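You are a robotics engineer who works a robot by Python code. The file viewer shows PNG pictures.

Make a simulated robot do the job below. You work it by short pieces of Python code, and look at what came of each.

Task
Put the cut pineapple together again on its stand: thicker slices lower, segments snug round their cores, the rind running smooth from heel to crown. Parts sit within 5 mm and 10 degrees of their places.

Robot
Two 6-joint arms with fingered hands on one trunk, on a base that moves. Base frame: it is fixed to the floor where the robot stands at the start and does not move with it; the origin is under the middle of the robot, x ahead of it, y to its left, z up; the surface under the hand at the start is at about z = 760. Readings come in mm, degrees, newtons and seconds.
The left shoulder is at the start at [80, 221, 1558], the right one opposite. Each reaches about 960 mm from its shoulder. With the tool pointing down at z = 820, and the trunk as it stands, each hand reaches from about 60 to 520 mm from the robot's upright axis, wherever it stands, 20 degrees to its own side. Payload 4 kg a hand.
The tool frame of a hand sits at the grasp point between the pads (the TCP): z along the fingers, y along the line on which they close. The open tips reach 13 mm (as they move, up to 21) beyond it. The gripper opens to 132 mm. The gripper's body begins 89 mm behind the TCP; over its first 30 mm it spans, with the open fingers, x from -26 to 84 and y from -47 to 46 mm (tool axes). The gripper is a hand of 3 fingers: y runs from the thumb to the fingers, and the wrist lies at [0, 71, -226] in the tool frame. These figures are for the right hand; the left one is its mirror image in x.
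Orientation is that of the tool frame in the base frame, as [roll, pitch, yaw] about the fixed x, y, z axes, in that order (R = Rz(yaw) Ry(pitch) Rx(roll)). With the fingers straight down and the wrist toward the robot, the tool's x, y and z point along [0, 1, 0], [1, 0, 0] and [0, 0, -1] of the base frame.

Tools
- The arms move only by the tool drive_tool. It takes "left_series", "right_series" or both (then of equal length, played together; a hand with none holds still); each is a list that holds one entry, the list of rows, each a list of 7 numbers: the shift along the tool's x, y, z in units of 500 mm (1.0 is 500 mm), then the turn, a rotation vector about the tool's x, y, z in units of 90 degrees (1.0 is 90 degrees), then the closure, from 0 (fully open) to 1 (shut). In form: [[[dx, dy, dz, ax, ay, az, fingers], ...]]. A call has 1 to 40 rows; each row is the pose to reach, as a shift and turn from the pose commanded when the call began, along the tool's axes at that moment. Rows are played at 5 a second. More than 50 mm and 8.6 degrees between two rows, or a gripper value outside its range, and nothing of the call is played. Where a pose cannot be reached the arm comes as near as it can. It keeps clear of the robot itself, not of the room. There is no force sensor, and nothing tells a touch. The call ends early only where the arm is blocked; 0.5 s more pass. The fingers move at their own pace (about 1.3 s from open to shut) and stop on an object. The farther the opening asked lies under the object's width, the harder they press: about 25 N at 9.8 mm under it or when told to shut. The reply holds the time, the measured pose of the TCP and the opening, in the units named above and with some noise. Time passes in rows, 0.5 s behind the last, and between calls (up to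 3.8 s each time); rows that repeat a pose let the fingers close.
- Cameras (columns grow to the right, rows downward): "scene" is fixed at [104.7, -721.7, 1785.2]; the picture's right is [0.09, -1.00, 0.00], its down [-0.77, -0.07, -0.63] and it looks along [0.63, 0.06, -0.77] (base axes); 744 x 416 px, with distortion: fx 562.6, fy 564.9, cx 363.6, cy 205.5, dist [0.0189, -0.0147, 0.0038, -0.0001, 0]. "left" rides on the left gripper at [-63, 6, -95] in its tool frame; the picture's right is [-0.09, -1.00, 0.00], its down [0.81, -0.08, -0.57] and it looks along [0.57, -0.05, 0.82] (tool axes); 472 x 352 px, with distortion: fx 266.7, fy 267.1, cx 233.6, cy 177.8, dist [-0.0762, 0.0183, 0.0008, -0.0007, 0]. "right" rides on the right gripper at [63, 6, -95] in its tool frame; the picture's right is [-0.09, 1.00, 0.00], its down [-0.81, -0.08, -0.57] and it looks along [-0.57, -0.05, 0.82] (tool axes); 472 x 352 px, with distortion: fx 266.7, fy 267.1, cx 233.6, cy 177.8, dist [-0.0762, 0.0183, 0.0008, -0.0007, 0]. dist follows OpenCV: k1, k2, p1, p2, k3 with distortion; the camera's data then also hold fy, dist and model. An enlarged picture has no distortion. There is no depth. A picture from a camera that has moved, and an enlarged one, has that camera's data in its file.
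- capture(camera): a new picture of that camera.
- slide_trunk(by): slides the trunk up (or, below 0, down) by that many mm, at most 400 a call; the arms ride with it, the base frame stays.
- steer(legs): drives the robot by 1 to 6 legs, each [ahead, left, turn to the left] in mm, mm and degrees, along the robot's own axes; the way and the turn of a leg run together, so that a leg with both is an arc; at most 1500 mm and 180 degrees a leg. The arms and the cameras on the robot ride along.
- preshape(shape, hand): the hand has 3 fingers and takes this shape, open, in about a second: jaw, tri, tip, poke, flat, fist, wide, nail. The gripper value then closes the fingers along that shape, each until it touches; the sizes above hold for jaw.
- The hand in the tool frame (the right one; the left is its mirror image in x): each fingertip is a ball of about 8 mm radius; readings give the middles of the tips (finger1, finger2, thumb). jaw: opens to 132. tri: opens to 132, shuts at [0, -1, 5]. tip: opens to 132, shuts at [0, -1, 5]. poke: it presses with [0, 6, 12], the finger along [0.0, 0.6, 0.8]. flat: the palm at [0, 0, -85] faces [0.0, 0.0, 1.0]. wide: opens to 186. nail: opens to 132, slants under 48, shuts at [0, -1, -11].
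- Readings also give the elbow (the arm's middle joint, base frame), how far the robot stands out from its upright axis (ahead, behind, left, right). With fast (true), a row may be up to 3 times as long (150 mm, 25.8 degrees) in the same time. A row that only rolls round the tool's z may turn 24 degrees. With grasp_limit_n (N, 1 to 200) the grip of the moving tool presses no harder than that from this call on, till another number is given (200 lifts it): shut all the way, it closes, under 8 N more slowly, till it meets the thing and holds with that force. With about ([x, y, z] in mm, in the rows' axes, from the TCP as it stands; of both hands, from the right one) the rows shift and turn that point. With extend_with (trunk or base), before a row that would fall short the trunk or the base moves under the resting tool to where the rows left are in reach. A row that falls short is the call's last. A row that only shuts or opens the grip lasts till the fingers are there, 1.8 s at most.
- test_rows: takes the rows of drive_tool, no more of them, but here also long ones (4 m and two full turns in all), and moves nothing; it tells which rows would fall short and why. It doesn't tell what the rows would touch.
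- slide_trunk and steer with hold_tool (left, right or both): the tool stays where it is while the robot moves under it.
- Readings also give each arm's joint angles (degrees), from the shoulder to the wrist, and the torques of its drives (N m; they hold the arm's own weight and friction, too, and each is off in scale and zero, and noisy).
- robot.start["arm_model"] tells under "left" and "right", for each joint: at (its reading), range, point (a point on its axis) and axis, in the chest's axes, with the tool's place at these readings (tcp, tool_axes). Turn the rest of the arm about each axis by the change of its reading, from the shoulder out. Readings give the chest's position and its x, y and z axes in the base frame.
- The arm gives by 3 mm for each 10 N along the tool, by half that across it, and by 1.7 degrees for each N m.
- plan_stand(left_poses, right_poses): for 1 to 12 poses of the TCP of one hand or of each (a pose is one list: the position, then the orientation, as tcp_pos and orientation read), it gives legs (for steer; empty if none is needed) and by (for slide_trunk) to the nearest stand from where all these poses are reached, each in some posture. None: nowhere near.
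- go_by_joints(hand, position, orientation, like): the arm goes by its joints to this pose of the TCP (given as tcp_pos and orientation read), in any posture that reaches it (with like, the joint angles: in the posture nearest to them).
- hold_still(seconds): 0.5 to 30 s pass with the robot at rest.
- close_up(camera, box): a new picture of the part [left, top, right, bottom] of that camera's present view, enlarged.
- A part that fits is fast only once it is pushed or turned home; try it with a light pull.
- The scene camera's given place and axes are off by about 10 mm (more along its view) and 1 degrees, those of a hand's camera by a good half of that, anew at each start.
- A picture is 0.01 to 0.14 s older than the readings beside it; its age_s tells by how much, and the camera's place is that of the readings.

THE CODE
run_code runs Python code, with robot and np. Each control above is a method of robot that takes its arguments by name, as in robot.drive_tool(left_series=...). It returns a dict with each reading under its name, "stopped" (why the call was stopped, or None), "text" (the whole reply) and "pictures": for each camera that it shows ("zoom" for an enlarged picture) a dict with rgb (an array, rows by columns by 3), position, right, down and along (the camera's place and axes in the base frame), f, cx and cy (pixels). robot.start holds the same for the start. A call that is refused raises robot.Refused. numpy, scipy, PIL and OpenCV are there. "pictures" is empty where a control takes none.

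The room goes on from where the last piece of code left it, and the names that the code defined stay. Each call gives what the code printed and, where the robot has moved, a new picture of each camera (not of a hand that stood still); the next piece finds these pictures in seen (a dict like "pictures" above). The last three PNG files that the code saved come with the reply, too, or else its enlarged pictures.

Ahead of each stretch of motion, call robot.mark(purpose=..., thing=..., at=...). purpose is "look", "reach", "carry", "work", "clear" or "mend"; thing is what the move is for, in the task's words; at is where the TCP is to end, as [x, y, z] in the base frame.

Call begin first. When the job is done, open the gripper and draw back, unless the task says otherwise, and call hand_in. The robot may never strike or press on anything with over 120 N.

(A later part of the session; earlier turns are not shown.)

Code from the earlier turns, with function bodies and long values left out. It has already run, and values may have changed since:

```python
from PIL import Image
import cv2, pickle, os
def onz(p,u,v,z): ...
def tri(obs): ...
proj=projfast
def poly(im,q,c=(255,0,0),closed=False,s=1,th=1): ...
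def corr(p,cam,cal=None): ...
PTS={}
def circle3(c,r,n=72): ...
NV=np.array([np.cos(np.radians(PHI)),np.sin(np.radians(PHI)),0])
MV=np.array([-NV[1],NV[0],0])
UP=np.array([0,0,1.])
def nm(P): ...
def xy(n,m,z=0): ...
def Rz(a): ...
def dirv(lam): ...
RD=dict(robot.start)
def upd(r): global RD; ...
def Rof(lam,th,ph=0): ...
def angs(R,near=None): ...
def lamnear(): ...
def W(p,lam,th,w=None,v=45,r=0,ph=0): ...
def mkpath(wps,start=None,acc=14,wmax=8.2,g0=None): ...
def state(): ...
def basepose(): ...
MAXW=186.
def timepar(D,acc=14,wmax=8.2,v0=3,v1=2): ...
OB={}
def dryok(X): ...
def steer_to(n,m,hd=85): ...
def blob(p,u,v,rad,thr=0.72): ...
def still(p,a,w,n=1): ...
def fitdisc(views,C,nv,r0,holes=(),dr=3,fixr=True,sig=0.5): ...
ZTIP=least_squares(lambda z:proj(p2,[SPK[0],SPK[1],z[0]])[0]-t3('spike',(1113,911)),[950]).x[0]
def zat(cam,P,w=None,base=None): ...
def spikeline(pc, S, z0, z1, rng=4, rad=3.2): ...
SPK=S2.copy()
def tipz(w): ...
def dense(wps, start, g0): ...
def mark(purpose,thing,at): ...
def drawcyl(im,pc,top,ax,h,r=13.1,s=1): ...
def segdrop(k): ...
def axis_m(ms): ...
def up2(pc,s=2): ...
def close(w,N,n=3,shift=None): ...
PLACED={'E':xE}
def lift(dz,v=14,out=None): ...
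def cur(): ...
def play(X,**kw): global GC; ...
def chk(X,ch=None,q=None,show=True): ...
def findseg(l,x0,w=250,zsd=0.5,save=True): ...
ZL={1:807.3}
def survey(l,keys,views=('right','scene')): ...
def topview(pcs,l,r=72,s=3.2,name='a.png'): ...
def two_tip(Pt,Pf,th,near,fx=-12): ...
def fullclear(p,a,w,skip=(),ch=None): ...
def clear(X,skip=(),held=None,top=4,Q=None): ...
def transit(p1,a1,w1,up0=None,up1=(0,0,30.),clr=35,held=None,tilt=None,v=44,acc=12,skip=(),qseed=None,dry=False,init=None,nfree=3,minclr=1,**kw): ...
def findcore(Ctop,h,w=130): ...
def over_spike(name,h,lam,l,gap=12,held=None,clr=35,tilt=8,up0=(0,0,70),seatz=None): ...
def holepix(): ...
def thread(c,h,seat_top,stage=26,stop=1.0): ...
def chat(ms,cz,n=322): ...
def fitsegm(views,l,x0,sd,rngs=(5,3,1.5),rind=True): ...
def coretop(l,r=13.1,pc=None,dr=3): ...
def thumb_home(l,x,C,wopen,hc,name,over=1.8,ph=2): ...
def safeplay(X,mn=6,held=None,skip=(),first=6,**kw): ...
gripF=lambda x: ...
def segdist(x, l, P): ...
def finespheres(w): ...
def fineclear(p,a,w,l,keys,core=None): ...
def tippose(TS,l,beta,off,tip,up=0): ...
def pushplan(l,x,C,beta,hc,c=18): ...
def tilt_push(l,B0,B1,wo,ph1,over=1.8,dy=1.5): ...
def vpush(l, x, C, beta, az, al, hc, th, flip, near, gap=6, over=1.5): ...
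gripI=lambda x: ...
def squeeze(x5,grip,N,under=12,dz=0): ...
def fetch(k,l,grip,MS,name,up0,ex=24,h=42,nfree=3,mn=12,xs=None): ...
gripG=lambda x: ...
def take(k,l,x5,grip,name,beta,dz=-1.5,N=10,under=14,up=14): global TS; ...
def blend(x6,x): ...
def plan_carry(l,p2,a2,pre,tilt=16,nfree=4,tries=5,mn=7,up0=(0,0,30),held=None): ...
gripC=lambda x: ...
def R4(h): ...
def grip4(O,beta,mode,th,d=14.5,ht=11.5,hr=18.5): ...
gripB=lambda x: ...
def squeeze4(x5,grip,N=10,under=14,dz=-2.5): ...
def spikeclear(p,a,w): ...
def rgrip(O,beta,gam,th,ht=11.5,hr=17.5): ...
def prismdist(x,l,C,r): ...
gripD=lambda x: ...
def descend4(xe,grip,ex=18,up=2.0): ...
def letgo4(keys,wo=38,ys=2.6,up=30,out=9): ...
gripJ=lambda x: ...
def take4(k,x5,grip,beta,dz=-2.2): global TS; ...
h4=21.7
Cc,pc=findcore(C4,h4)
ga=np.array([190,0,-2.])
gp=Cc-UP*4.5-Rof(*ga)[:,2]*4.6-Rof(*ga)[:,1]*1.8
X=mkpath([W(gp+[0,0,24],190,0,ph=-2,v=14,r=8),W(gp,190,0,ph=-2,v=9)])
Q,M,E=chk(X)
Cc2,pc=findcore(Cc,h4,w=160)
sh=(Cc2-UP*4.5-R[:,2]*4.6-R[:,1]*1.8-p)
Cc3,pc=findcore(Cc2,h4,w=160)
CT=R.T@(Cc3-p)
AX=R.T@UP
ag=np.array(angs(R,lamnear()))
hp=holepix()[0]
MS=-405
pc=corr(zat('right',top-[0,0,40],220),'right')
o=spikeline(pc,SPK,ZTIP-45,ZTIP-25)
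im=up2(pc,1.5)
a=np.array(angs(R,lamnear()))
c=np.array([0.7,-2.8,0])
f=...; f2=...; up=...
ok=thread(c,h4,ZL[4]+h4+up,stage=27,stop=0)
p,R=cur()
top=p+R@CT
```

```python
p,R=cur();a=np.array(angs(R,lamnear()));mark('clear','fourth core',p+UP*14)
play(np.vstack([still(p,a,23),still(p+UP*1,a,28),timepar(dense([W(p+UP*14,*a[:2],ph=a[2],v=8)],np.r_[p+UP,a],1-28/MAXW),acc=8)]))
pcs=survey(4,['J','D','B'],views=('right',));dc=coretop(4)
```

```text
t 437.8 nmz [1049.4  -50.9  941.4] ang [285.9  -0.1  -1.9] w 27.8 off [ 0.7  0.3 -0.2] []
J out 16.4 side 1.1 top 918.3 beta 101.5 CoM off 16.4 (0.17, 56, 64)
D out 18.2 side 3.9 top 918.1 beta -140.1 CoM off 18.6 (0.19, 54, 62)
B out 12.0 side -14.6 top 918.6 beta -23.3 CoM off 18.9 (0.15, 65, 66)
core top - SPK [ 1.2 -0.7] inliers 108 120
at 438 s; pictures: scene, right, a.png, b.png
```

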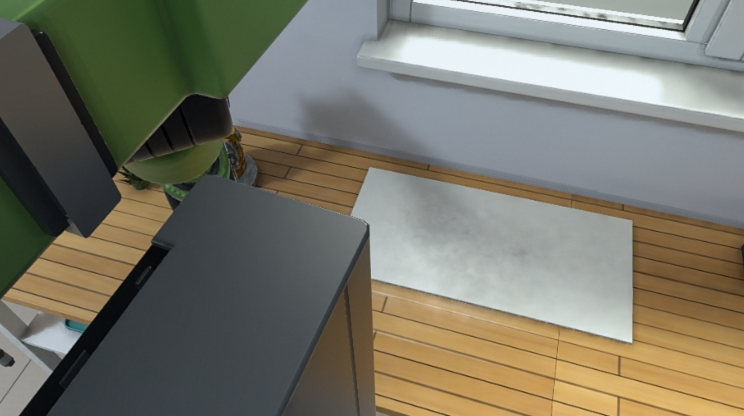

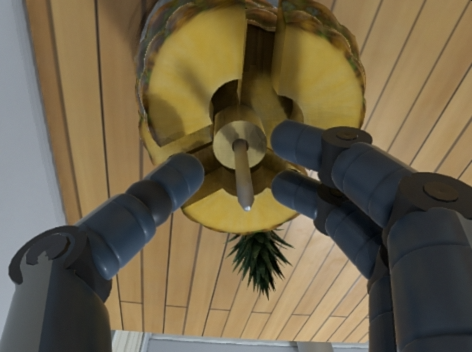

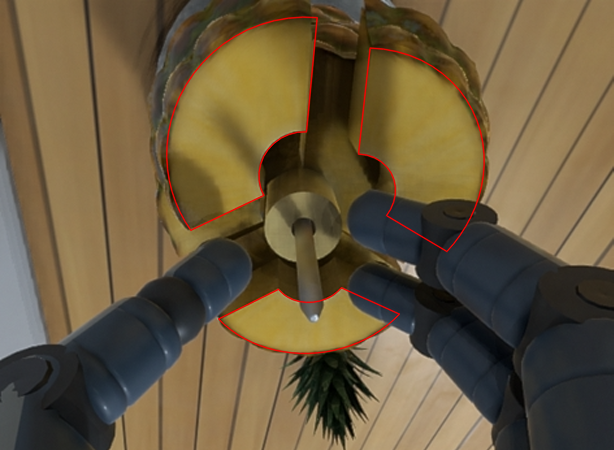

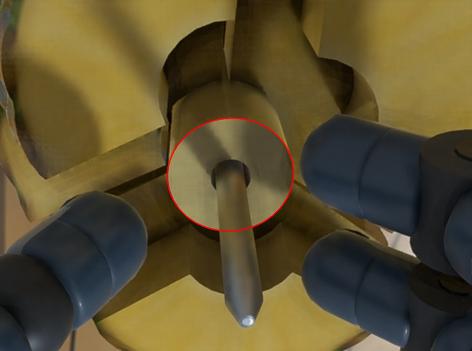

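```python
def Rb4(h): return R4(h-3.8)+7.0
def pushplan4(x,C,beta,hc,c=15):
    Rr=R4(hc-3.8);best=None
    for al in np.arange(-45,45.1,.5):
        P0=x[:3]*[1,1,0]+dirv(x[3]+al)*Rr;P1=C*[1,1,0]+dirv(beta+al)*Rr;v=(P1-P0)/40;r0=dirv(x[3]+al)*Rr-dirv(x[3])*28;th=0
        for i in range(40):
            r=Rz(np.degrees(th))@r0;th+=(r[0]*v[1]-r[1]*v[0])/(c*c+r@r)
        e=abs(x[3]+np.degrees(th)-beta)
        if best is None or e<best[0]: best=(e,al,np.degrees(np.arccos(-v@dirv(x[3]+al)/np.linalg.norm(v))))
    print('contact at %.1f yaw err %.1f incidence %.0f'%(best[1],best[0],best[2]));return best[1]
PLACED['J'][:4]=[*(SPK+dirv(101)*16.1+dirv(191)*2.3)[:2],918,101];PLACED['B'][:4]=[*(SPK+dirv(-23.3)*11.4+dirv(66.7)*-15.1)[:2],918,-23.3];PLACED['D'][:4]=[*(SPK+dirv(220)*19.2+dirv(310)*3.3)[:2],918,220]
CT4=SPK+[0.7,-0.3,0];hc=14;TH=12
alB=pushplan4(PLACED['B'],CT4,-23,hc)
def tips_pose(T,F,th,near):
    d=F-T;L=np.linalg.norm(d[:2]);az=np.degrees(np.arctan2(d@MV,d@NV));lam=near+(az+90-near+180)%360-180;w=L-17;R=Rof(lam,th)
    return np.r_[T-R@np.array([0,-(w/2+9),5 if w<132 else tipz(w)]),lam,th,0,1-w/MAXW]
H=UP*(ZL[4]+hc);Z0=np.array([1,1,0])
T0=PLACED['B'][:3]*Z0+dirv(-23.3+alB)*Rb4(hc)+H;T1=CT4*Z0+dirv(-23+alB)*Rb4(hc)+H
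rF=np.sqrt(Rb4(hc)**2-140)
for aj in (108,):
    F0=PLACED['J'][:3]*Z0+dirv(aj)*rF+H;F1=CT4*Z0+dirv(aj-2)*rF+H
    s0=tips_pose(T0,F0,TH,200);s1=tips_pose(T1,F1,TH,200);print(aj,nm(s0[:3]),s0[3],(1-s0[6])*MAXW,nm(s1[:3]),s1[3],(1-s1[6])*MAXW)
    for s,O in ((s0,PLACED['J'][:3]),(s1,CT4)):
        w=(1-s[6])*MAXW;print([np.linalg.norm((s[:3]+Rof(*s[3:6])@[fx,w/2+8,5]-O)[:2]).round(1) for fx in (12,-12)],Rb4(hc-2.5),Rb4(hc+2.5),fullclear(s[:3],s[3:6],w)[1:])
```

```text
contact at -26.5 yaw err 0.1 incidence 29
108 [1053.6  -48.   914.4] 206.00929083280795 123.47786219506102 [1055.7  -46.3  914.4] 208.39922873451133 88.57195635078821
[np.float64(53.0), np.float64(56.2)] 55.8 53.35727272727273 (697, 31.0)
[np.float64(52.1), np.float64(57.1)] 55.8 53.35727272727273 (697, 33.0)
at 438 s; pictures: none, as the robot has not moved
```

```python
hc=15;hf=hc-2.5;H=UP*(ZL[4]+hc)
alB=pushplan4(PLACED['B'],CT4,-23,hc);alJ=pushplan4(PLACED['J'],CT4,98.5,hf)
T0=PLACED['B'][:3]*Z0+dirv(-23.3+alB)*Rb4(hc)+H;T1=CT4*Z0+dirv(-23+alB)*Rb4(hc)+H
F0=PLACED['J'][:3]*Z0+dirv(101+alJ)*Rb4(hf)+H;F1=CT4*Z0+dirv(98.5+alJ)*Rb4(hf)+H
uT=(T0-T1)/np.linalg.norm(T0-T1);uF=(F0-F1)/np.linalg.norm(F0-F1)
def sp(T,F): p,a,w=two_tip(T,F,TH,205,12);return np.r_[p,a,1-w/MAXW]
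so=sp(T0+uT*9,F0+uF*9);wo=(1-so[6])*MAXW
X2=np.array([sp(T0+uT*3,F0+uF*3)]+[sp(T0+(T1-T0)*t,F0+(F1-F0)*t) for t in np.linspace(0,1,8)]+[sp(T1-uT*2.3,F1-uF*2.3)]*2)
p,R=cur();a=np.array(angs(R,lamnear()))
X1=mkpath([W(np.r_[(p[:2]*.6+so[:2]*.4),941],250,5,ph=-1,w=85,v=30,r=3),W(np.r_[so[:2],936],so[3]+6,TH,w=wo,v=30,r=4),W(so[:3],so[3],TH,v=8)])
for s in np.vstack([X1,X2]): w=(1-s[6])*MAXW;f=fineclear(s[:3],s[3:6],w,4,'JDB');print(nm(s[:3]),s[3:6].round(),round(w),[f[k] for k in 'JDB'],f['floor'],spikeclear(s[:3],s[3:6],w))
Q,M,E=chk(np.vstack([X1,X2]));print(dryok(np.vstack([X1,X2])))
```

```text
contact at -26.0 yaw err 0.1 incidence 30
contact at 6.0 yaw err 0.1 incidence 12
[1049.5  -50.8  941.3] [284.   0.  -2.] 30 [15.9, 12.8, 10.7] 31.9 11.6
[1049.9  -50.6  941.3] [281.   1.  -2.] 36 [15.6, 11.7, 9.9] 31.8 14.0
[1050.5  -50.2  941.2] [275.   1.  -2.] 45 [14.9, 10.6, 9.2] 31.7 17.6
[1051.2  -49.7  941.1] [268.   2.  -1.] 57 [13.4, 10.3, 9.0] 31.5 22.0
[1052.   -49.1  940.9] [260.   4.  -1.] 69 [11.8, 10.3, 9.4] 31.3 26.8
[1052.8  -48.5  940.6] [252.   5.  -1.] 80 [11.3, 12.0, 10.4] 31.0 31.9
[1053.7  -47.9  940.1] [245.   6.  -1.] 91 [11.0, 16.4, 11.6] 30.7 37.2
[1054.6  -47.3  939.5] [237.   7.  -1.] 102 [8.2, 24.0, 13.0] 30.1 39.8
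[1055.5  -46.6  938.6] [230.   8.  -1.] 112 [7.3, 33.7, 14.2] 28.8 41.6
[1056.5  -46.   937.7] [222.  10.  -0.] 122 [8.3, 44.6, 15.4] 27.5 43.0
[1057.4  -45.4  936.4] [215.  11.  -0.] 131 [10.8, 53.4, 16.3] 25.7 44.0
[1058.   -44.9  934.8] [209.  12.  -0.] 138 [14.2, 49.9, 17.4] 25.6 45.4
[1058.4  -44.7  932.6] [206.  12.  -0.] 142 [15.9, 47.1, 17.2] 24.2 45.5
[1058.4  -44.6  925.4] [204.  12.   0.] 142 [13.8, 42.3, 13.6] 17.0 41.7
[1058.4  -44.6  917.9] [202.  12.   0.] 142 [11.4, 37.4, 10.0] 9.5 37.8
[1058.4  -44.6  912.8] [201.  12.   0.] 142 [9.6, 34.0, 7.5] 4.4 33.7
[1058.8  -44.5  915.4] [201.  12.   0.] 130 [3.6, 33.1, 2.6] 4.3 35.0
[1059.2  -44.3  915.4] [201.  12.   0.] 124 [0.7, 32.8, -0.0] 4.3 34.7
[1059.6  -44.1  915.4] [201.  12.   0.] 119 [-1.7, 32.6, -2.3] 4.3 34.4
[1059.9  -43.8  915.4] [201.  12.   0.] 114 [-4.0, 32.5, -4.6] 4.3 34.1
[1060.3  -43.6  915.4] [201.  12.   0.] 109 [-6.4, 32.4, -6.8] 4.3 33.8
[1060.6  -43.3  915.4] [201.  12.   0.] 104 [-8.8, 32.4, -9.0] 4.3 33.5
[1061.   -43.   915.4] [201.  12.   0.] 99 [-11.1, 32.5, -11.1] 4.3 33.2
[1061.3  -42.8  915.4] [201.  12.   0.] 94 [-13.5, 32.6, -13.1] 4.3 33.0
[1061.7  -42.5  915.4] [201.  12.   0.] 89 [-15.8, 32.7, -15.1] 4.3 32.7
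[1062.   -42.4  915.4] [201.  12.   0.] 84 [-18.0, 32.7, -15.7] 4.3 32.6
[1062.   -42.4  915.4] [201.  12.   0.] 84 [-18.0, 32.7, -15.7] 4.3 32.6
plan rows 27 margins [ 60.  81.  29. 122.  29.  20.] err 0.0 elbow 207 lowz 913
True
at 438 s; pictures: scene
```

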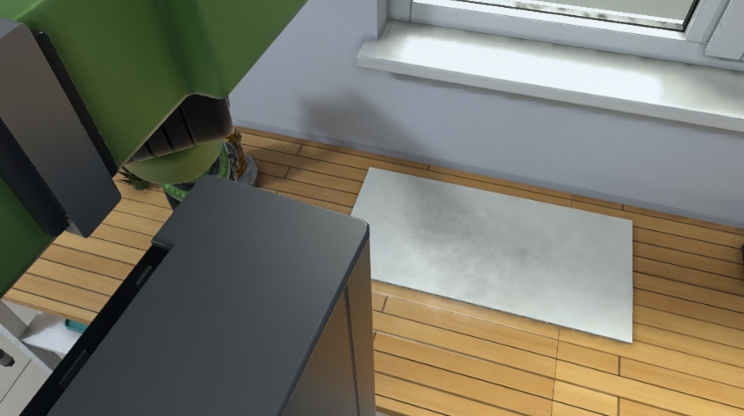

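```python
mark('work','top slice segments',X2[-1,:3]);play(X1,grasp_limit_n=8);p,R=cur()
print([np.linalg.norm((p+R@np.array(t)-PLACED[k][:3])[:2]).round(1) for t,k in zip(RD['right_fingertips'],'JJB')],p-X1[-1,:3])
play(X2);print(RD['right_fingertips'])
PLACED['J'][:4]=[*CT4[:2],918,98.5];PLACED['B'][:4]=[*CT4[:2],918,-23]
pcs=survey(4,['J','B','D'],views=('right',));dc=coretop(4)
```

```text
t 441.5 nmz [1058.1  -44.7  912.7] ang [200.9  11.8   0.1] w 140.6 off [-0.3  0.  -0.1] []
[np.float64(63.9), np.float64(69.7), np.float64(62.5)] [-0.3  0.  -0.1]
t 446.9 nmz [1061.8  -42.4  915.4] ang [201.5  12.1   0.1] w 84.7 off [-0.3  0.   0. ] []
[[12.6, 49.6, 4.4], [-11.7, 50.1, 5.5], [0.0, -52.0, 4.3]]
J out -1.1 side -0.2 top 918.7 beta 99.1 CoM off 1.1 (0.17, 63, 66)
B out 1.7 side -0.4 top 917.8 beta -22.5 CoM off 1.7 (0.11, 48, 62)
D out 18.2 side 3.9 top 918.3 beta 220.3 CoM off 18.6 (0.1, 44, 46)
core top - SPK [ 1.2 -0.3] inliers 106 120
at 447 s; pictures: scene, right, a.png, b.png
```

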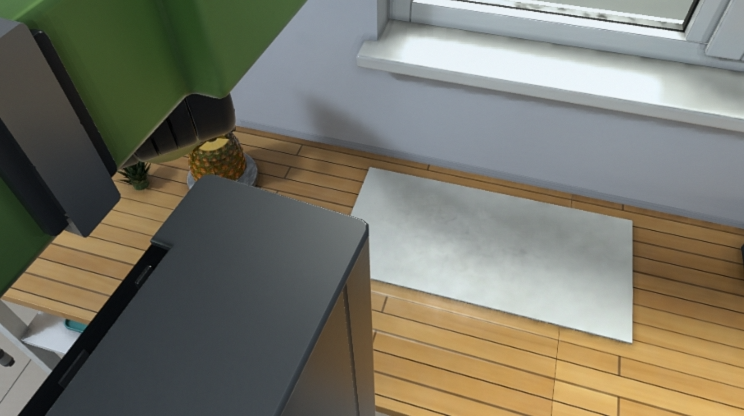

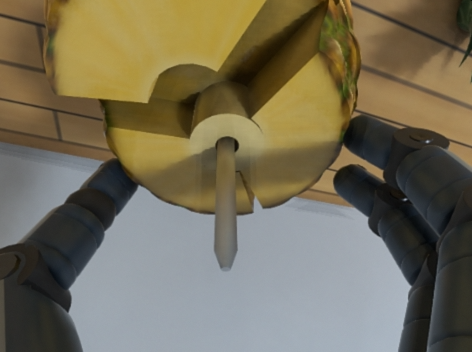

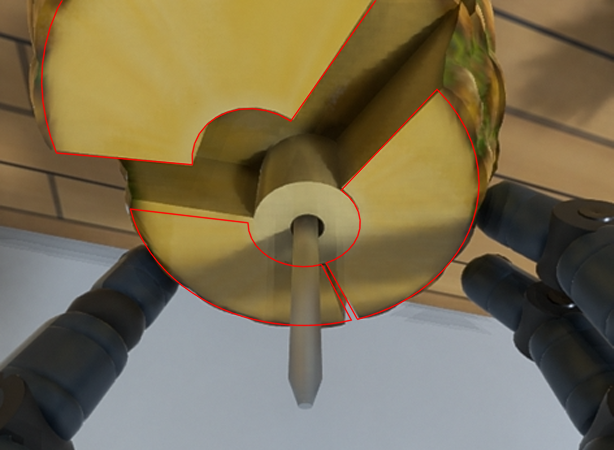

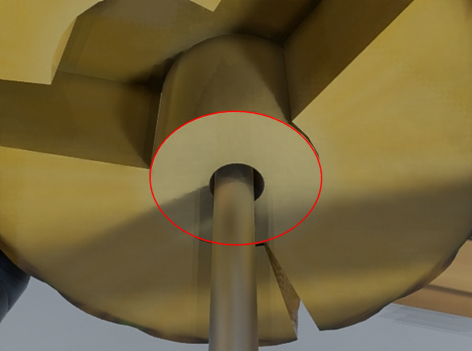

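```python
def vpush4(x,C,beta,az,al,hc,th,near,gap=6,over=1.5):
    o=(x[:3]-C)*[1,1,0];u=o/np.linalg.norm(o)
    def pose(O,da):
        c=O*[1,1,0]+UP*(ZL[4]+hc);return two_tip(c+dirv(az+da+al)*Rb4(hc),c+dirv(az+da-al)*Rb4(hc+12*np.sin(np.radians(th))),th,near,-12)
    p0,a0,w0=pose(x[:3],0);p1,a1,w1=pose(C,beta-x[3]);return (p0+u*gap,a0),(p1-u*over,a1),w0,u
PLACED['D'][:4]=[*(SPK+dirv(220)*19.0+dirv(310)*3.5)[:2],918,220.2]
(p0,a0),(p1,a1),w0,uD=vpush4(PLACED['D'],CT4,218.3,225,24,14,10,225,gap=7,over=1.6);print(nm(p0),a0,w0)
p,R=cur();a=np.array(angs(R,lamnear()))
X=np.vstack([still(p,a,104,2),timepar(dense([W(p+UP*22,a[0]+2,11,v=14,r=10),W(np.r_[(p0+uD*2)[:2],939],a0[0]-4,10,w=w0+8,v=30,r=10),W(p0+uD*3+UP*14,*a0[:2],w=w0,v=12,r=5),W(p0,*a0[:2],v=7)],np.r_[p,a],1-104/MAXW),acc=10)])
for s in X: w=(1-s[6])*MAXW;f=fineclear(s[:3],s[3:6],w,4,'JDB');print(nm(s[:3]),s[3:6].round(),round(w),[f[k] for k in 'JDB'],f['floor'],spikeclear(s[:3],s[3:6],w))
Q,M,E=chk(X)
```

```text
[ 990.1 -111.8  914.4] [239.3  10.    0. ] 25.425739748584327
[1061.8  -42.4  915.4] [201.  12.   0.] 104 [8.5, 33.6, 6.2] 4.2 33.3
[1061.8  -42.4  915.4] [201.  12.   0.] 104 [8.5, 33.6, 6.2] 4.2 33.3
[1061.8  -42.4  922.9] [202.  12.   0.] 104 [12.5, 36.4, 10.2] 11.8 36.5
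[1061.8  -42.4  936.2] [203.  11.   0.] 104 [16.2, 41.0, 15.1] 25.3 43.6
[1055.5  -48.5  937.5] [206.  11.   0.] 98 [10.8, 36.4, 14.7] 26.7 42.1
[1045.1  -58.6  937.8] [211.  11.   0.] 88 [6.3, 27.8, 13.7] 26.9 35.4
[1031.2  -72.1  938.1] [217.  11.   0.] 74 [8.5, 8.4, 14.1] 27.3 27.8
[1014.4  -88.4  938.4] [224.  10.   0.] 58 [17.4, 9.3, 21.4] 27.7 37.1
[1000.1 -102.3  938.8] [230.  10.   0.] 44 [38.3, 11.5, 35.4] 28.0 53.7
[ 989.5 -112.6  939. ] [235.  10.   0.] 34 [54.5, 19.0, 48.4] 28.3 67.7
[ 988.3 -113.8  931.6] [238.  10.   0.] 28 [55.8, 15.8, 48.1] 20.9 69.3
[ 988.4 -113.7  926.3] [239.  10.   0.] 25 [55.5, 13.7, 46.7] 15.6 69.2
[ 989.4 -112.6  919.8] [239.  10.   0.] 25 [53.8, 11.1, 44.1] 9.1 67.8
[ 990.1 -111.8  914.4] [239.  10.   0.] 25 [52.5, 7.1, 42.2] 3.7 66.7
plan rows 14 margins [ 62.  79.  30. 122.  27.  69.] err 0.1 elbow 147 lowz 914
at 447 s; pictures: none, as the robot has not moved
```

```python
X[3:10,2]+=[2,3,3,3,3,3,2];mark('work','top slice segment',p1);play(X)
xD,q=findseg(4,PLACED['D'],w=330,zsd=.3);p,R=cur();print([np.linalg.norm((p+R@np.array(t)-xD[:3])[:2]).round(1) for t in RD['right_fingertips']],(xD[:3]-SPK),xD[3])
y=PLACED['D'].copy();y[:4]=(y[:4]+np.r_[xD[:3],xD[3]])/2
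(p0,a0),(p1,a1),w0_,uD=vpush4(y,CT4,218.3,225,24,14,10,235,gap=7,over=1.8)
X=mkpath([W(p1+uD*21,*a0[:2],v=5),W(p1+uD*4,*a1[:2],v=4.5),W(p1,*a1[:2],v=1.8)]);Q,M,E=chk(X);assert E.max()<1 and spikeclear(p1,a1,w0)>10
play(X);PLACED['D'][:4]=[*CT4[:2],918,218.3]
pcs=survey(4,['J','B','D'],views=('right',));dc=coretop(4)
```

```text
t 451.5 nmz [ 989.8 -112.   914.6] ang [239.2  10.   -0.4] w 24.5 off [-0.3 -0.1  0.2] []
seg [ 992.3 -297.4  918.6  220.8] (0.11, 66, 66) moved [0.5 0.5 0.6 0.6]
[np.float64(81.8), np.float64(59.9), np.float64(62.6)] [-14.8 -11.2 918.6] 220.774563849378
plan rows 8 margins [ 62.  80.  68. 127.  42.  71.] err 0.1 elbow 154 lowz 914
t 453.4 nmz [1007.6  -89.2  914.6] ang [237.1   9.8   0.1] w 25.6 off [ 0.1 -0.3  0.2] []
J out 1.0 side 1.0 top 918.1 beta 99.0 CoM off 1.4 (0.19, 34, 52)
B out 1.7 side 2.8 top 918.6 beta -26.1 CoM off 3.3 (0.15, 56, 66)
D out -2.5 side -0.7 top 917.5 beta 219.2 CoM off 2.6 (0.16, 53, 65)
core top - SPK [3.7 2.7] inliers 100 120
at 453 s; pictures: scene, right, a.png, b.png
```

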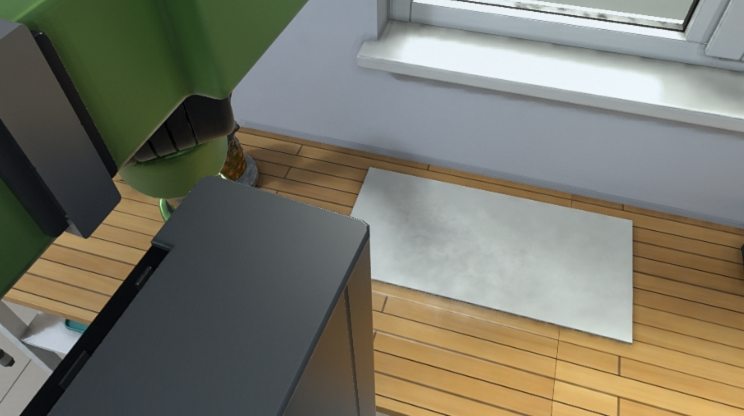

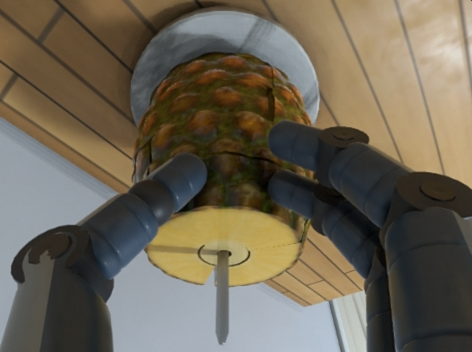

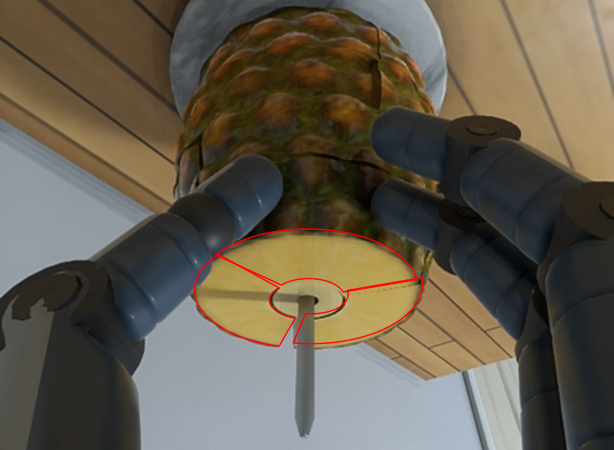

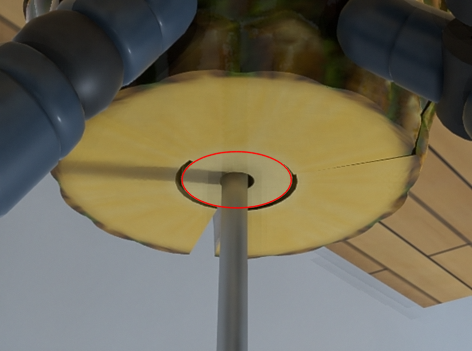

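```python
p,R=cur();a=angs(R,lamnear());mark('clear','top slice segment',p+UP*70+uD*12)
X=mkpath([W(p+uD*7+UP*8,*a[:2],v=8,r=4),W(p+UP*70+uD*8,a[0],0,v=22)]);safeplay(X,-3)
pcs=survey(4,['J','B','D'],views=('right',));dc=coretop(4);Image.open('a.png').save('b.png')
topview(pcs,4,r=62,s=5.5)
```

```text
plan rows 5 margins [ 63.  84.  69. 126.  26.  63.] err 0.0 elbow 171 lowz 920
   clear D0:-1@0/6 D1:0@0/12 D2:0@0/6 D3:7@0/13 stack2:11@0/12
   clear D0:8@0/6
t 455.2 nmz [1003.1  -95.6  984.5] ang [237.    0.1   0.1] w 25.7 off [ 0.6 -0.6 -0.1] []
J out 0.2 side -2.5 top 917.9 beta 98.5 CoM off 2.5 (0.22, 51, 58)
B out 2.8 side 2.7 top 917.5 beta -25.3 CoM off 3.9 (0.15, 49, 55)
D out -2.0 side -0.6 top 917.5 beta 214.5 CoM off 2.1 (0.12, 41, 61)
core top - SPK [2.5 0.9] inliers 115 120
at 455 s; pictures: scene, right, b.png, a.png
```

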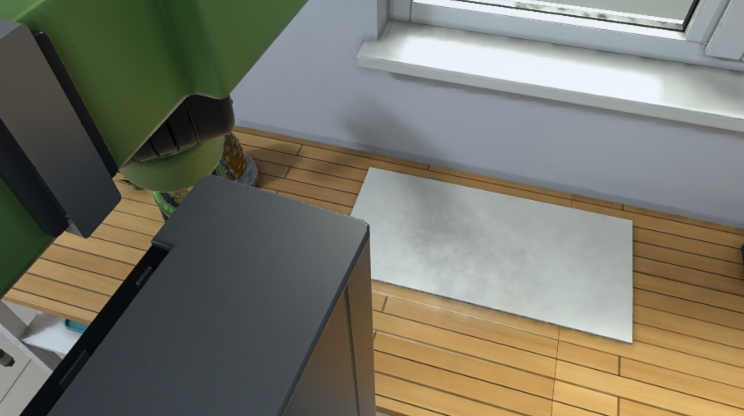

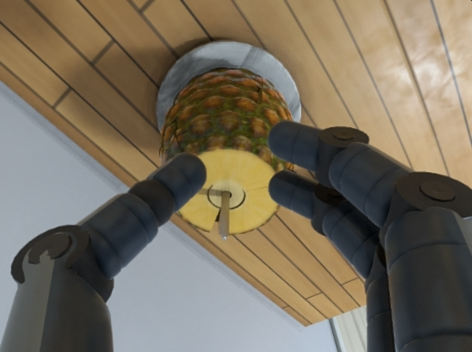

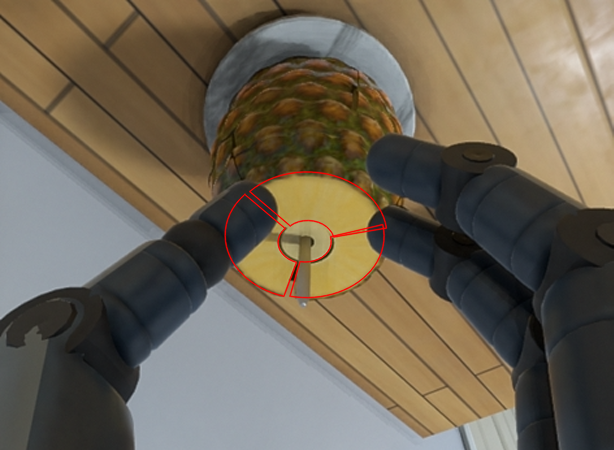

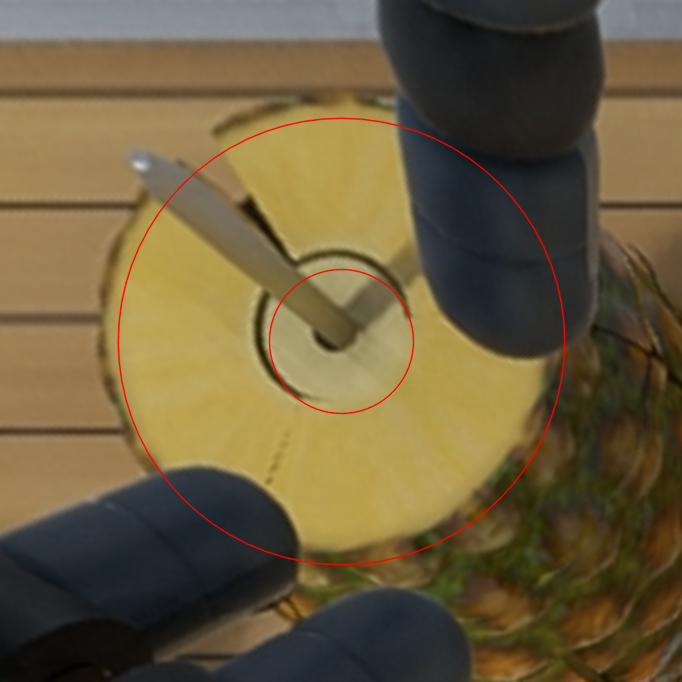

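```python
for k in 'JBD': segdrop(k)
OB['stack3']=(*SPK[:2],50,918.5)
print(PTS['cap'],nm(PTS['cap']));CAP=np.r_[PTS['cap'][:2],780.0]
ga=np.array([211,0,0.]);gp=CAP*Z0+UP*775;MS=-235
print([fullclear(gp+[0,0,h],ga,80,skip=('cap',),ch=chat(MS,1510))[1:] for h in (0,45)],[fullclear(SPK+UP*z,[224,0,0],62,ch=chat(MS,1510))[1:] for z in (925,990)])
d=xy(323,axis_m(MS))-np.r_[basepose()[0],0]
X=transit(gp+[0,0,48]-d,ga,100,up0=(*(dirv(235)[:2]*30),0),up1=None,clr=32,nfree=3,dry=True)
Y=np.array([np.r_[gp+[0,0,48]-d*t,ga,X[-1,6]] for t in np.linspace(1,0,60)]);assert clear(Y,top=4)>15
mark('reach','cap',gp);safeplay(X,20);steer_to(323,axis_m(MS))
r=upd(robot.preshape(shape='nail',hand='right'));MAXW=132;GC=0.0;print(r['text'][:900]);state();print(RD['right_fingertips'])
```

```text
[ 791.5 -493.8  779.3] [ 882.6 -301.9  779.3]
[(589, 21.0), (550, 21.0)] [(619, 33.0), (584, 24.0)]
plan rows 14 margins [ 21.  54.  52. 126.  26.  62.] err 0.0 elbow 59 lowz 823
   clear table:46@13/0 stack3:50@1/6 spike:54@0/6 cap:56@10/6
   1000,-103,983 237/0/0 | 990,-145,963 234/0/-0 | 972,-214,930 229/-0/-0 | 951,-287,898 225/-0/-1 | 928,-360,868 220/-0/-0 | 901,-428,841 215/-0/-0 | 884,-468,825 211/-0/-0
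   clear cap:29@26/6 table:46@0/0 stand:177@59/6 stack:191@59/10
plan rows 14 margins [ 21.  54.  52. 126.  26.  62.] err 0.0 elbow 59 lowz 823
   clear table:46@78/0 stack3:50@4/6 spike:54@0/6 cap:55@58/6 stack2:66@12/6
   clear table:46@12/0
t 458.5 nmz [ 881.4 -473.1  822.2] ang [211.   -0.1  -0.3] w 100.1 off [-0.4  1.1 -0.8] []
base [ 323.4 -295.8] 85.0 t 461.0 None []
clock: 461.9
left_tcp_pos: [511.8, 139.0, 936.2]
left_orientation: [-179.8, -0.2, 161.9]
left_gripper_width: 132.0
left_shape: jaw
left_fingertips: [[-11.9, 73.6, 5.0], [11.7, 73.9, 4.3], [-0.1, -74.3, 3.6]]
left_joint angles: [-29.8, 54.7, 0.0, 13.9, 19.2, -103.9, 28.5]
left_joint torques: [-2.04, 21.57, 0.87, 8.0, 0.1, -0.69, 0.48]
left_elbow: [308.5, 3.3, 1324.9]
right_tcp_pos: [792.0, -494.6, 821.9]
right_orientation: [179.7, -0.1, -162.1]
right_gripper_width: 131.2
right_shape: nail
right_fingertips: [[11.9, 74.2, 4.9], [-11.2, 73.5, 4.7], [0.2, -75.1, 4.1]]
right_joint angles: [86.6, -11.5, 0.0, 93.3, -37.0, -63.2, -111.0]
right_joint torques: [-0.91, 3.45, -1.49, 6.32, -0.27, 0.1, 0.17]
right_elbow: [443.4, -344.9, 1135.3]
trunk travel left (down, up): [-763.0, 77.0]
robot x, y, heading: [249.1, -361.6, 72.2]
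stands out: [696.0, 290.0, 317.0, 616.0]
chest position: [251.1, -360.3,
t 461.9 tcp [ 791.9 -494.5  821.4] nm [ 883.2 -302.5] ang [211.   -0.2  -0.3] w 131.2 q [  87.  -12.   93.  -37.  -63. -111.] chest [ 326.1 -294.1 1510.9] stopped None
[[11.9, 74.2, 4.9], [-11.2, 73.5, 4.7], [0.2, -75.1, 4.1]]
at 462 s; pictures: scene, right, left
```

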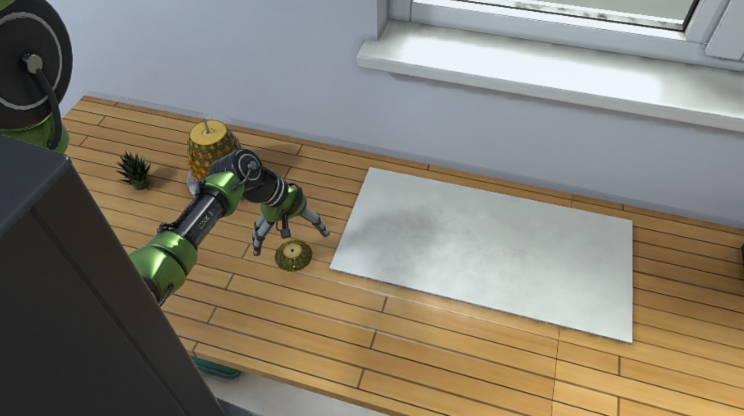

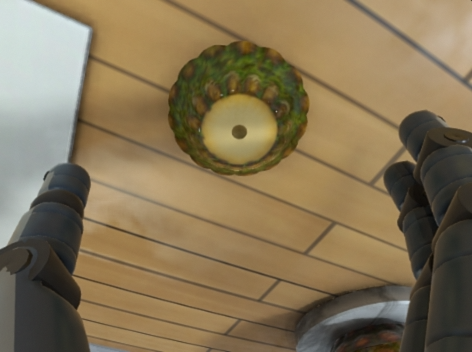

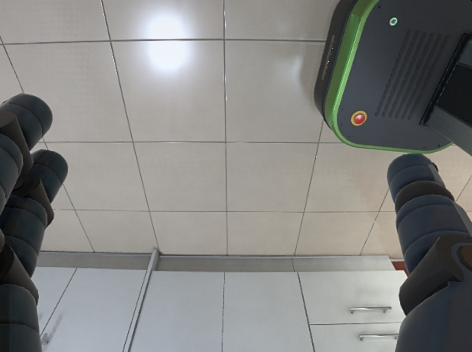

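```python
ps=corr(zat('scene',SPK+[0,0,918],100),'scene');dcs=coretop(4,pc=ps)
for k in 'JBD':
    y,q=fitsegm([ps],4,np.r_[PLACED[k][:2],917.6,PLACED[k][3:]],[2,2,.01,2,.01,.01,.01],rngs=(2.5,1.8,1.2));e=y[:3]-SPK;print(k,'out %.1f side %.1f beta %.1f'%(e@dirv(y[3]),e@dirv(y[3]+90),y[3]),q)
topview([ps],4,r=60,s=5.5,name='b.png')
zc=zat('scene',CAP,60);pcs_=corr(zc,'scene');zr=zat('right',CAP-UP*8,200);pcr=corr(zr,'right')
qs=proj(pcs_,CAP)[0];qr=proj(pcr,CAP)[0];bs=blob(zc,*qs,45,0.75);br=blob(zr,*qr,32,0.75);print(bs,br)
P_=tri([(pcs_,*bs[0]),(pcr,*br[0])]) if 'tri' in globals() else None;print(P_,onz(pcr,*br[0],779.5),onz(pcs_,*bs[0],779.5))
```

```text
core top - SPK [1.4 1.2] inliers 107 120
J out -0.5 side -5.9 beta 98.1 (0.23, 44, 55)
B out 1.8 side 1.3 beta -24.7 (0.16, 54, 66)
D out -2.4 side -0.5 beta 215.9 (0.22, 58, 66)
((375.55016708374023, 219.90828323364258), array([38.7, 47. ])) ((239.99951934814453, 197.99991989135742), array([33.3, 35.5]))
(array([ 793.6, -492.6,  776.3]), [0.2, 0.2]) [ 792.2 -492.8  779.5] [ 791.6 -493.6  779.5]
at 462 s; pictures: b.png
```

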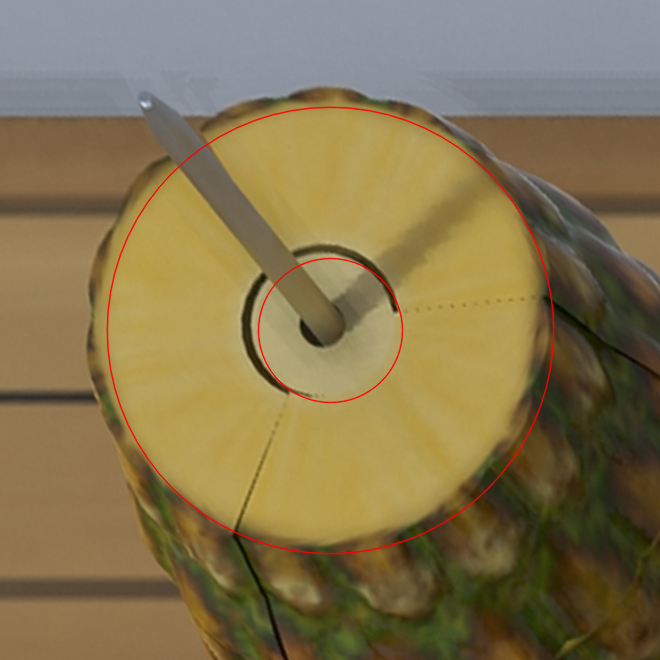

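```python
CAP=np.array([791.9,-493.2,779.7]);R=Rof(211,0)
p=CAP*Z0+UP*786-R[:,1]*(-0.6)
X=mkpath([W(p+UP*14,211,0,w=80,v=10),W(p,211,0,w=78,v=8)]);Q,M,E=chk(X);assert E.max()<1;play(np.vstack([X,X[-1:]]));print(RD['right_fingertips'])
p,R=cur();T=[p+R@np.array(t) for t in RD['right_fingertips']];ims=[]
for P_ in (T[0],T[2]):
    z=zat('scene',P_+UP*15,70);pc=corr(z,'scene');im=z['rgb'].copy()
    for t in T:
        q=proj(pc,t)[0];r=np.linalg.norm(proj(pc,t+np.array(pc['right'])*8)[0]-q);cv2.circle(im,tuple(int(v) for v in q),int(r),(255,0,0),1)
    ims.append(im[:,100:650])
Image.fromarray(np.hstack(ims)).save('a.png')
```

```text
plan rows 5 margins [ 21.  55.  55. 124.  52.  63.] err 0.0 elbow 61 lowz 786
t 463.7 nmz [ 882.  -301.1  786.6] ang [211.   -0.1  -0.1] w 77.2 off [-0.7 -0.2  0.6] []
[[11.8, 46.5, 5.3], [-12.3, 46.1, 5.2], [-0.7, -46.4, 5.7]]
at 464 s; pictures: scene, right, a.png
```

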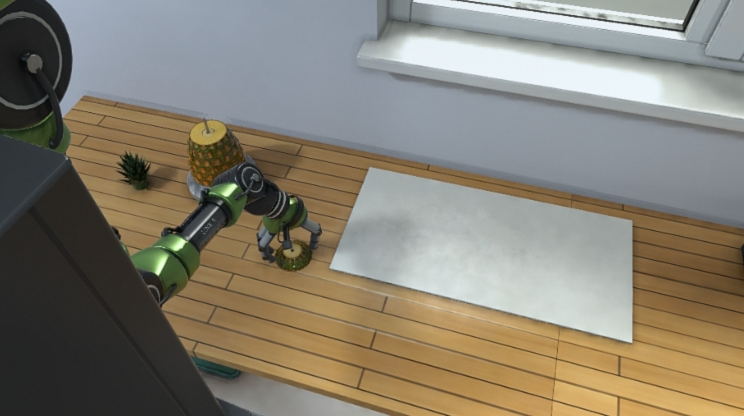

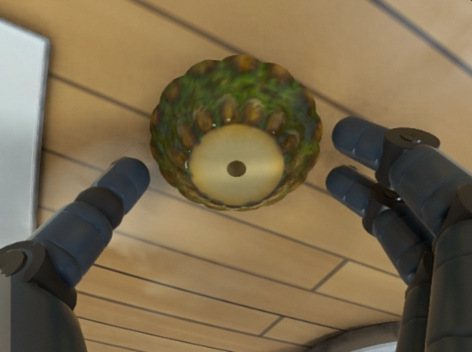

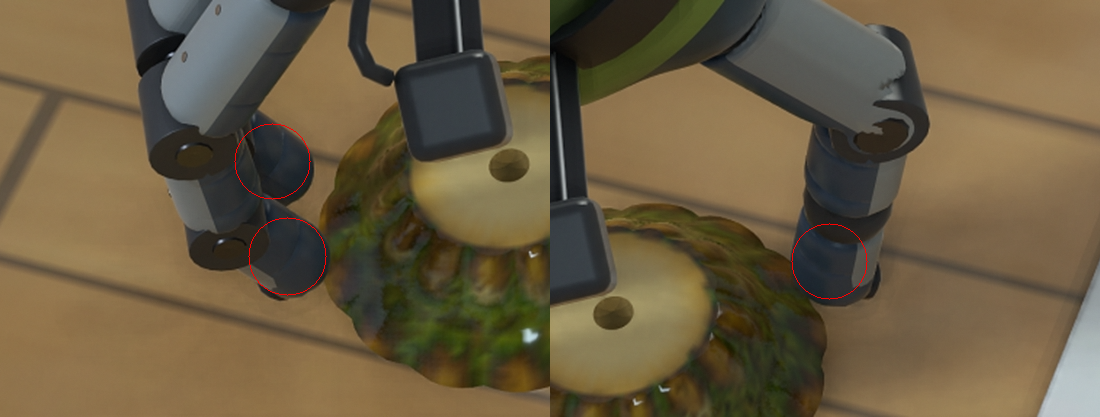

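```python
zr=zat('right',CAP-UP*8,230);pcr=corr(zr,'right');br=blob(zr,*proj(pcr,CAP)[0],36,0.75);c1=onz(pcr,*br[0],779.7)
Cb,nv,rb,e=fitdisc([pcr],np.r_[c1[:2],779.7],UP,20,dr=2,fixr=False);print(c1,Cb,rb,e)
p,R=cur();g=np.r_[c1[:2],775.4]+R[:,1]*(-0.9);print(g-p)
X=mkpath([W(g+UP*4,211,0,v=6),W(g,211,0,v=2.5)]);Q,M,E=chk(X);play(X);print(RD['right_fingertips'],RD['right_joint torques'])
zr=zat('right',CAP-UP*8,330);pcr=corr(zr,'right');br=blob(zr,*proj(pcr,CAP)[0],28,0.75);c2=onz(pcr,*br[0],779.7);p,R=cur();print(c2,R.T@(c2-p))
im=up2(pcr,2)
for z_,r_ in ((779.7,20),(760.6,41.3)): poly(im,proj(pcr,circle3(np.r_[c2[:2],z_],r_)),(255,0,0),s=2)
Image.fromarray(im).save('a.png')
```

```text
[ 793.  -492.7  779.7] [ 746.7 -504.5  854.7] 9.677047950743379 0.20854580627873257
[  2.3  -0.7 -11.2]
plan rows 3 margins [ 22.  57.  63. 123.  57.  67.] err 0.0 elbow 62 lowz 775
t 464.9 nmz [ 884.4 -301.3  774.9] ang [211.    0.1   0.3] w 79.0 off [-0.  -0.1 -0.5] []
[[12.1, 46.1, 5.1], [-11.5, 47.2, 5.7], [-0.4, -48.3, 5.2]] [-0.15, 4.19, -0.98, 6.48, -0.17, 0.03, 0.18]
[ 791.6 -493.4  779.7] [ 1.5  0.8 -4.8]
at 465 s; pictures: scene, right, a.png
```

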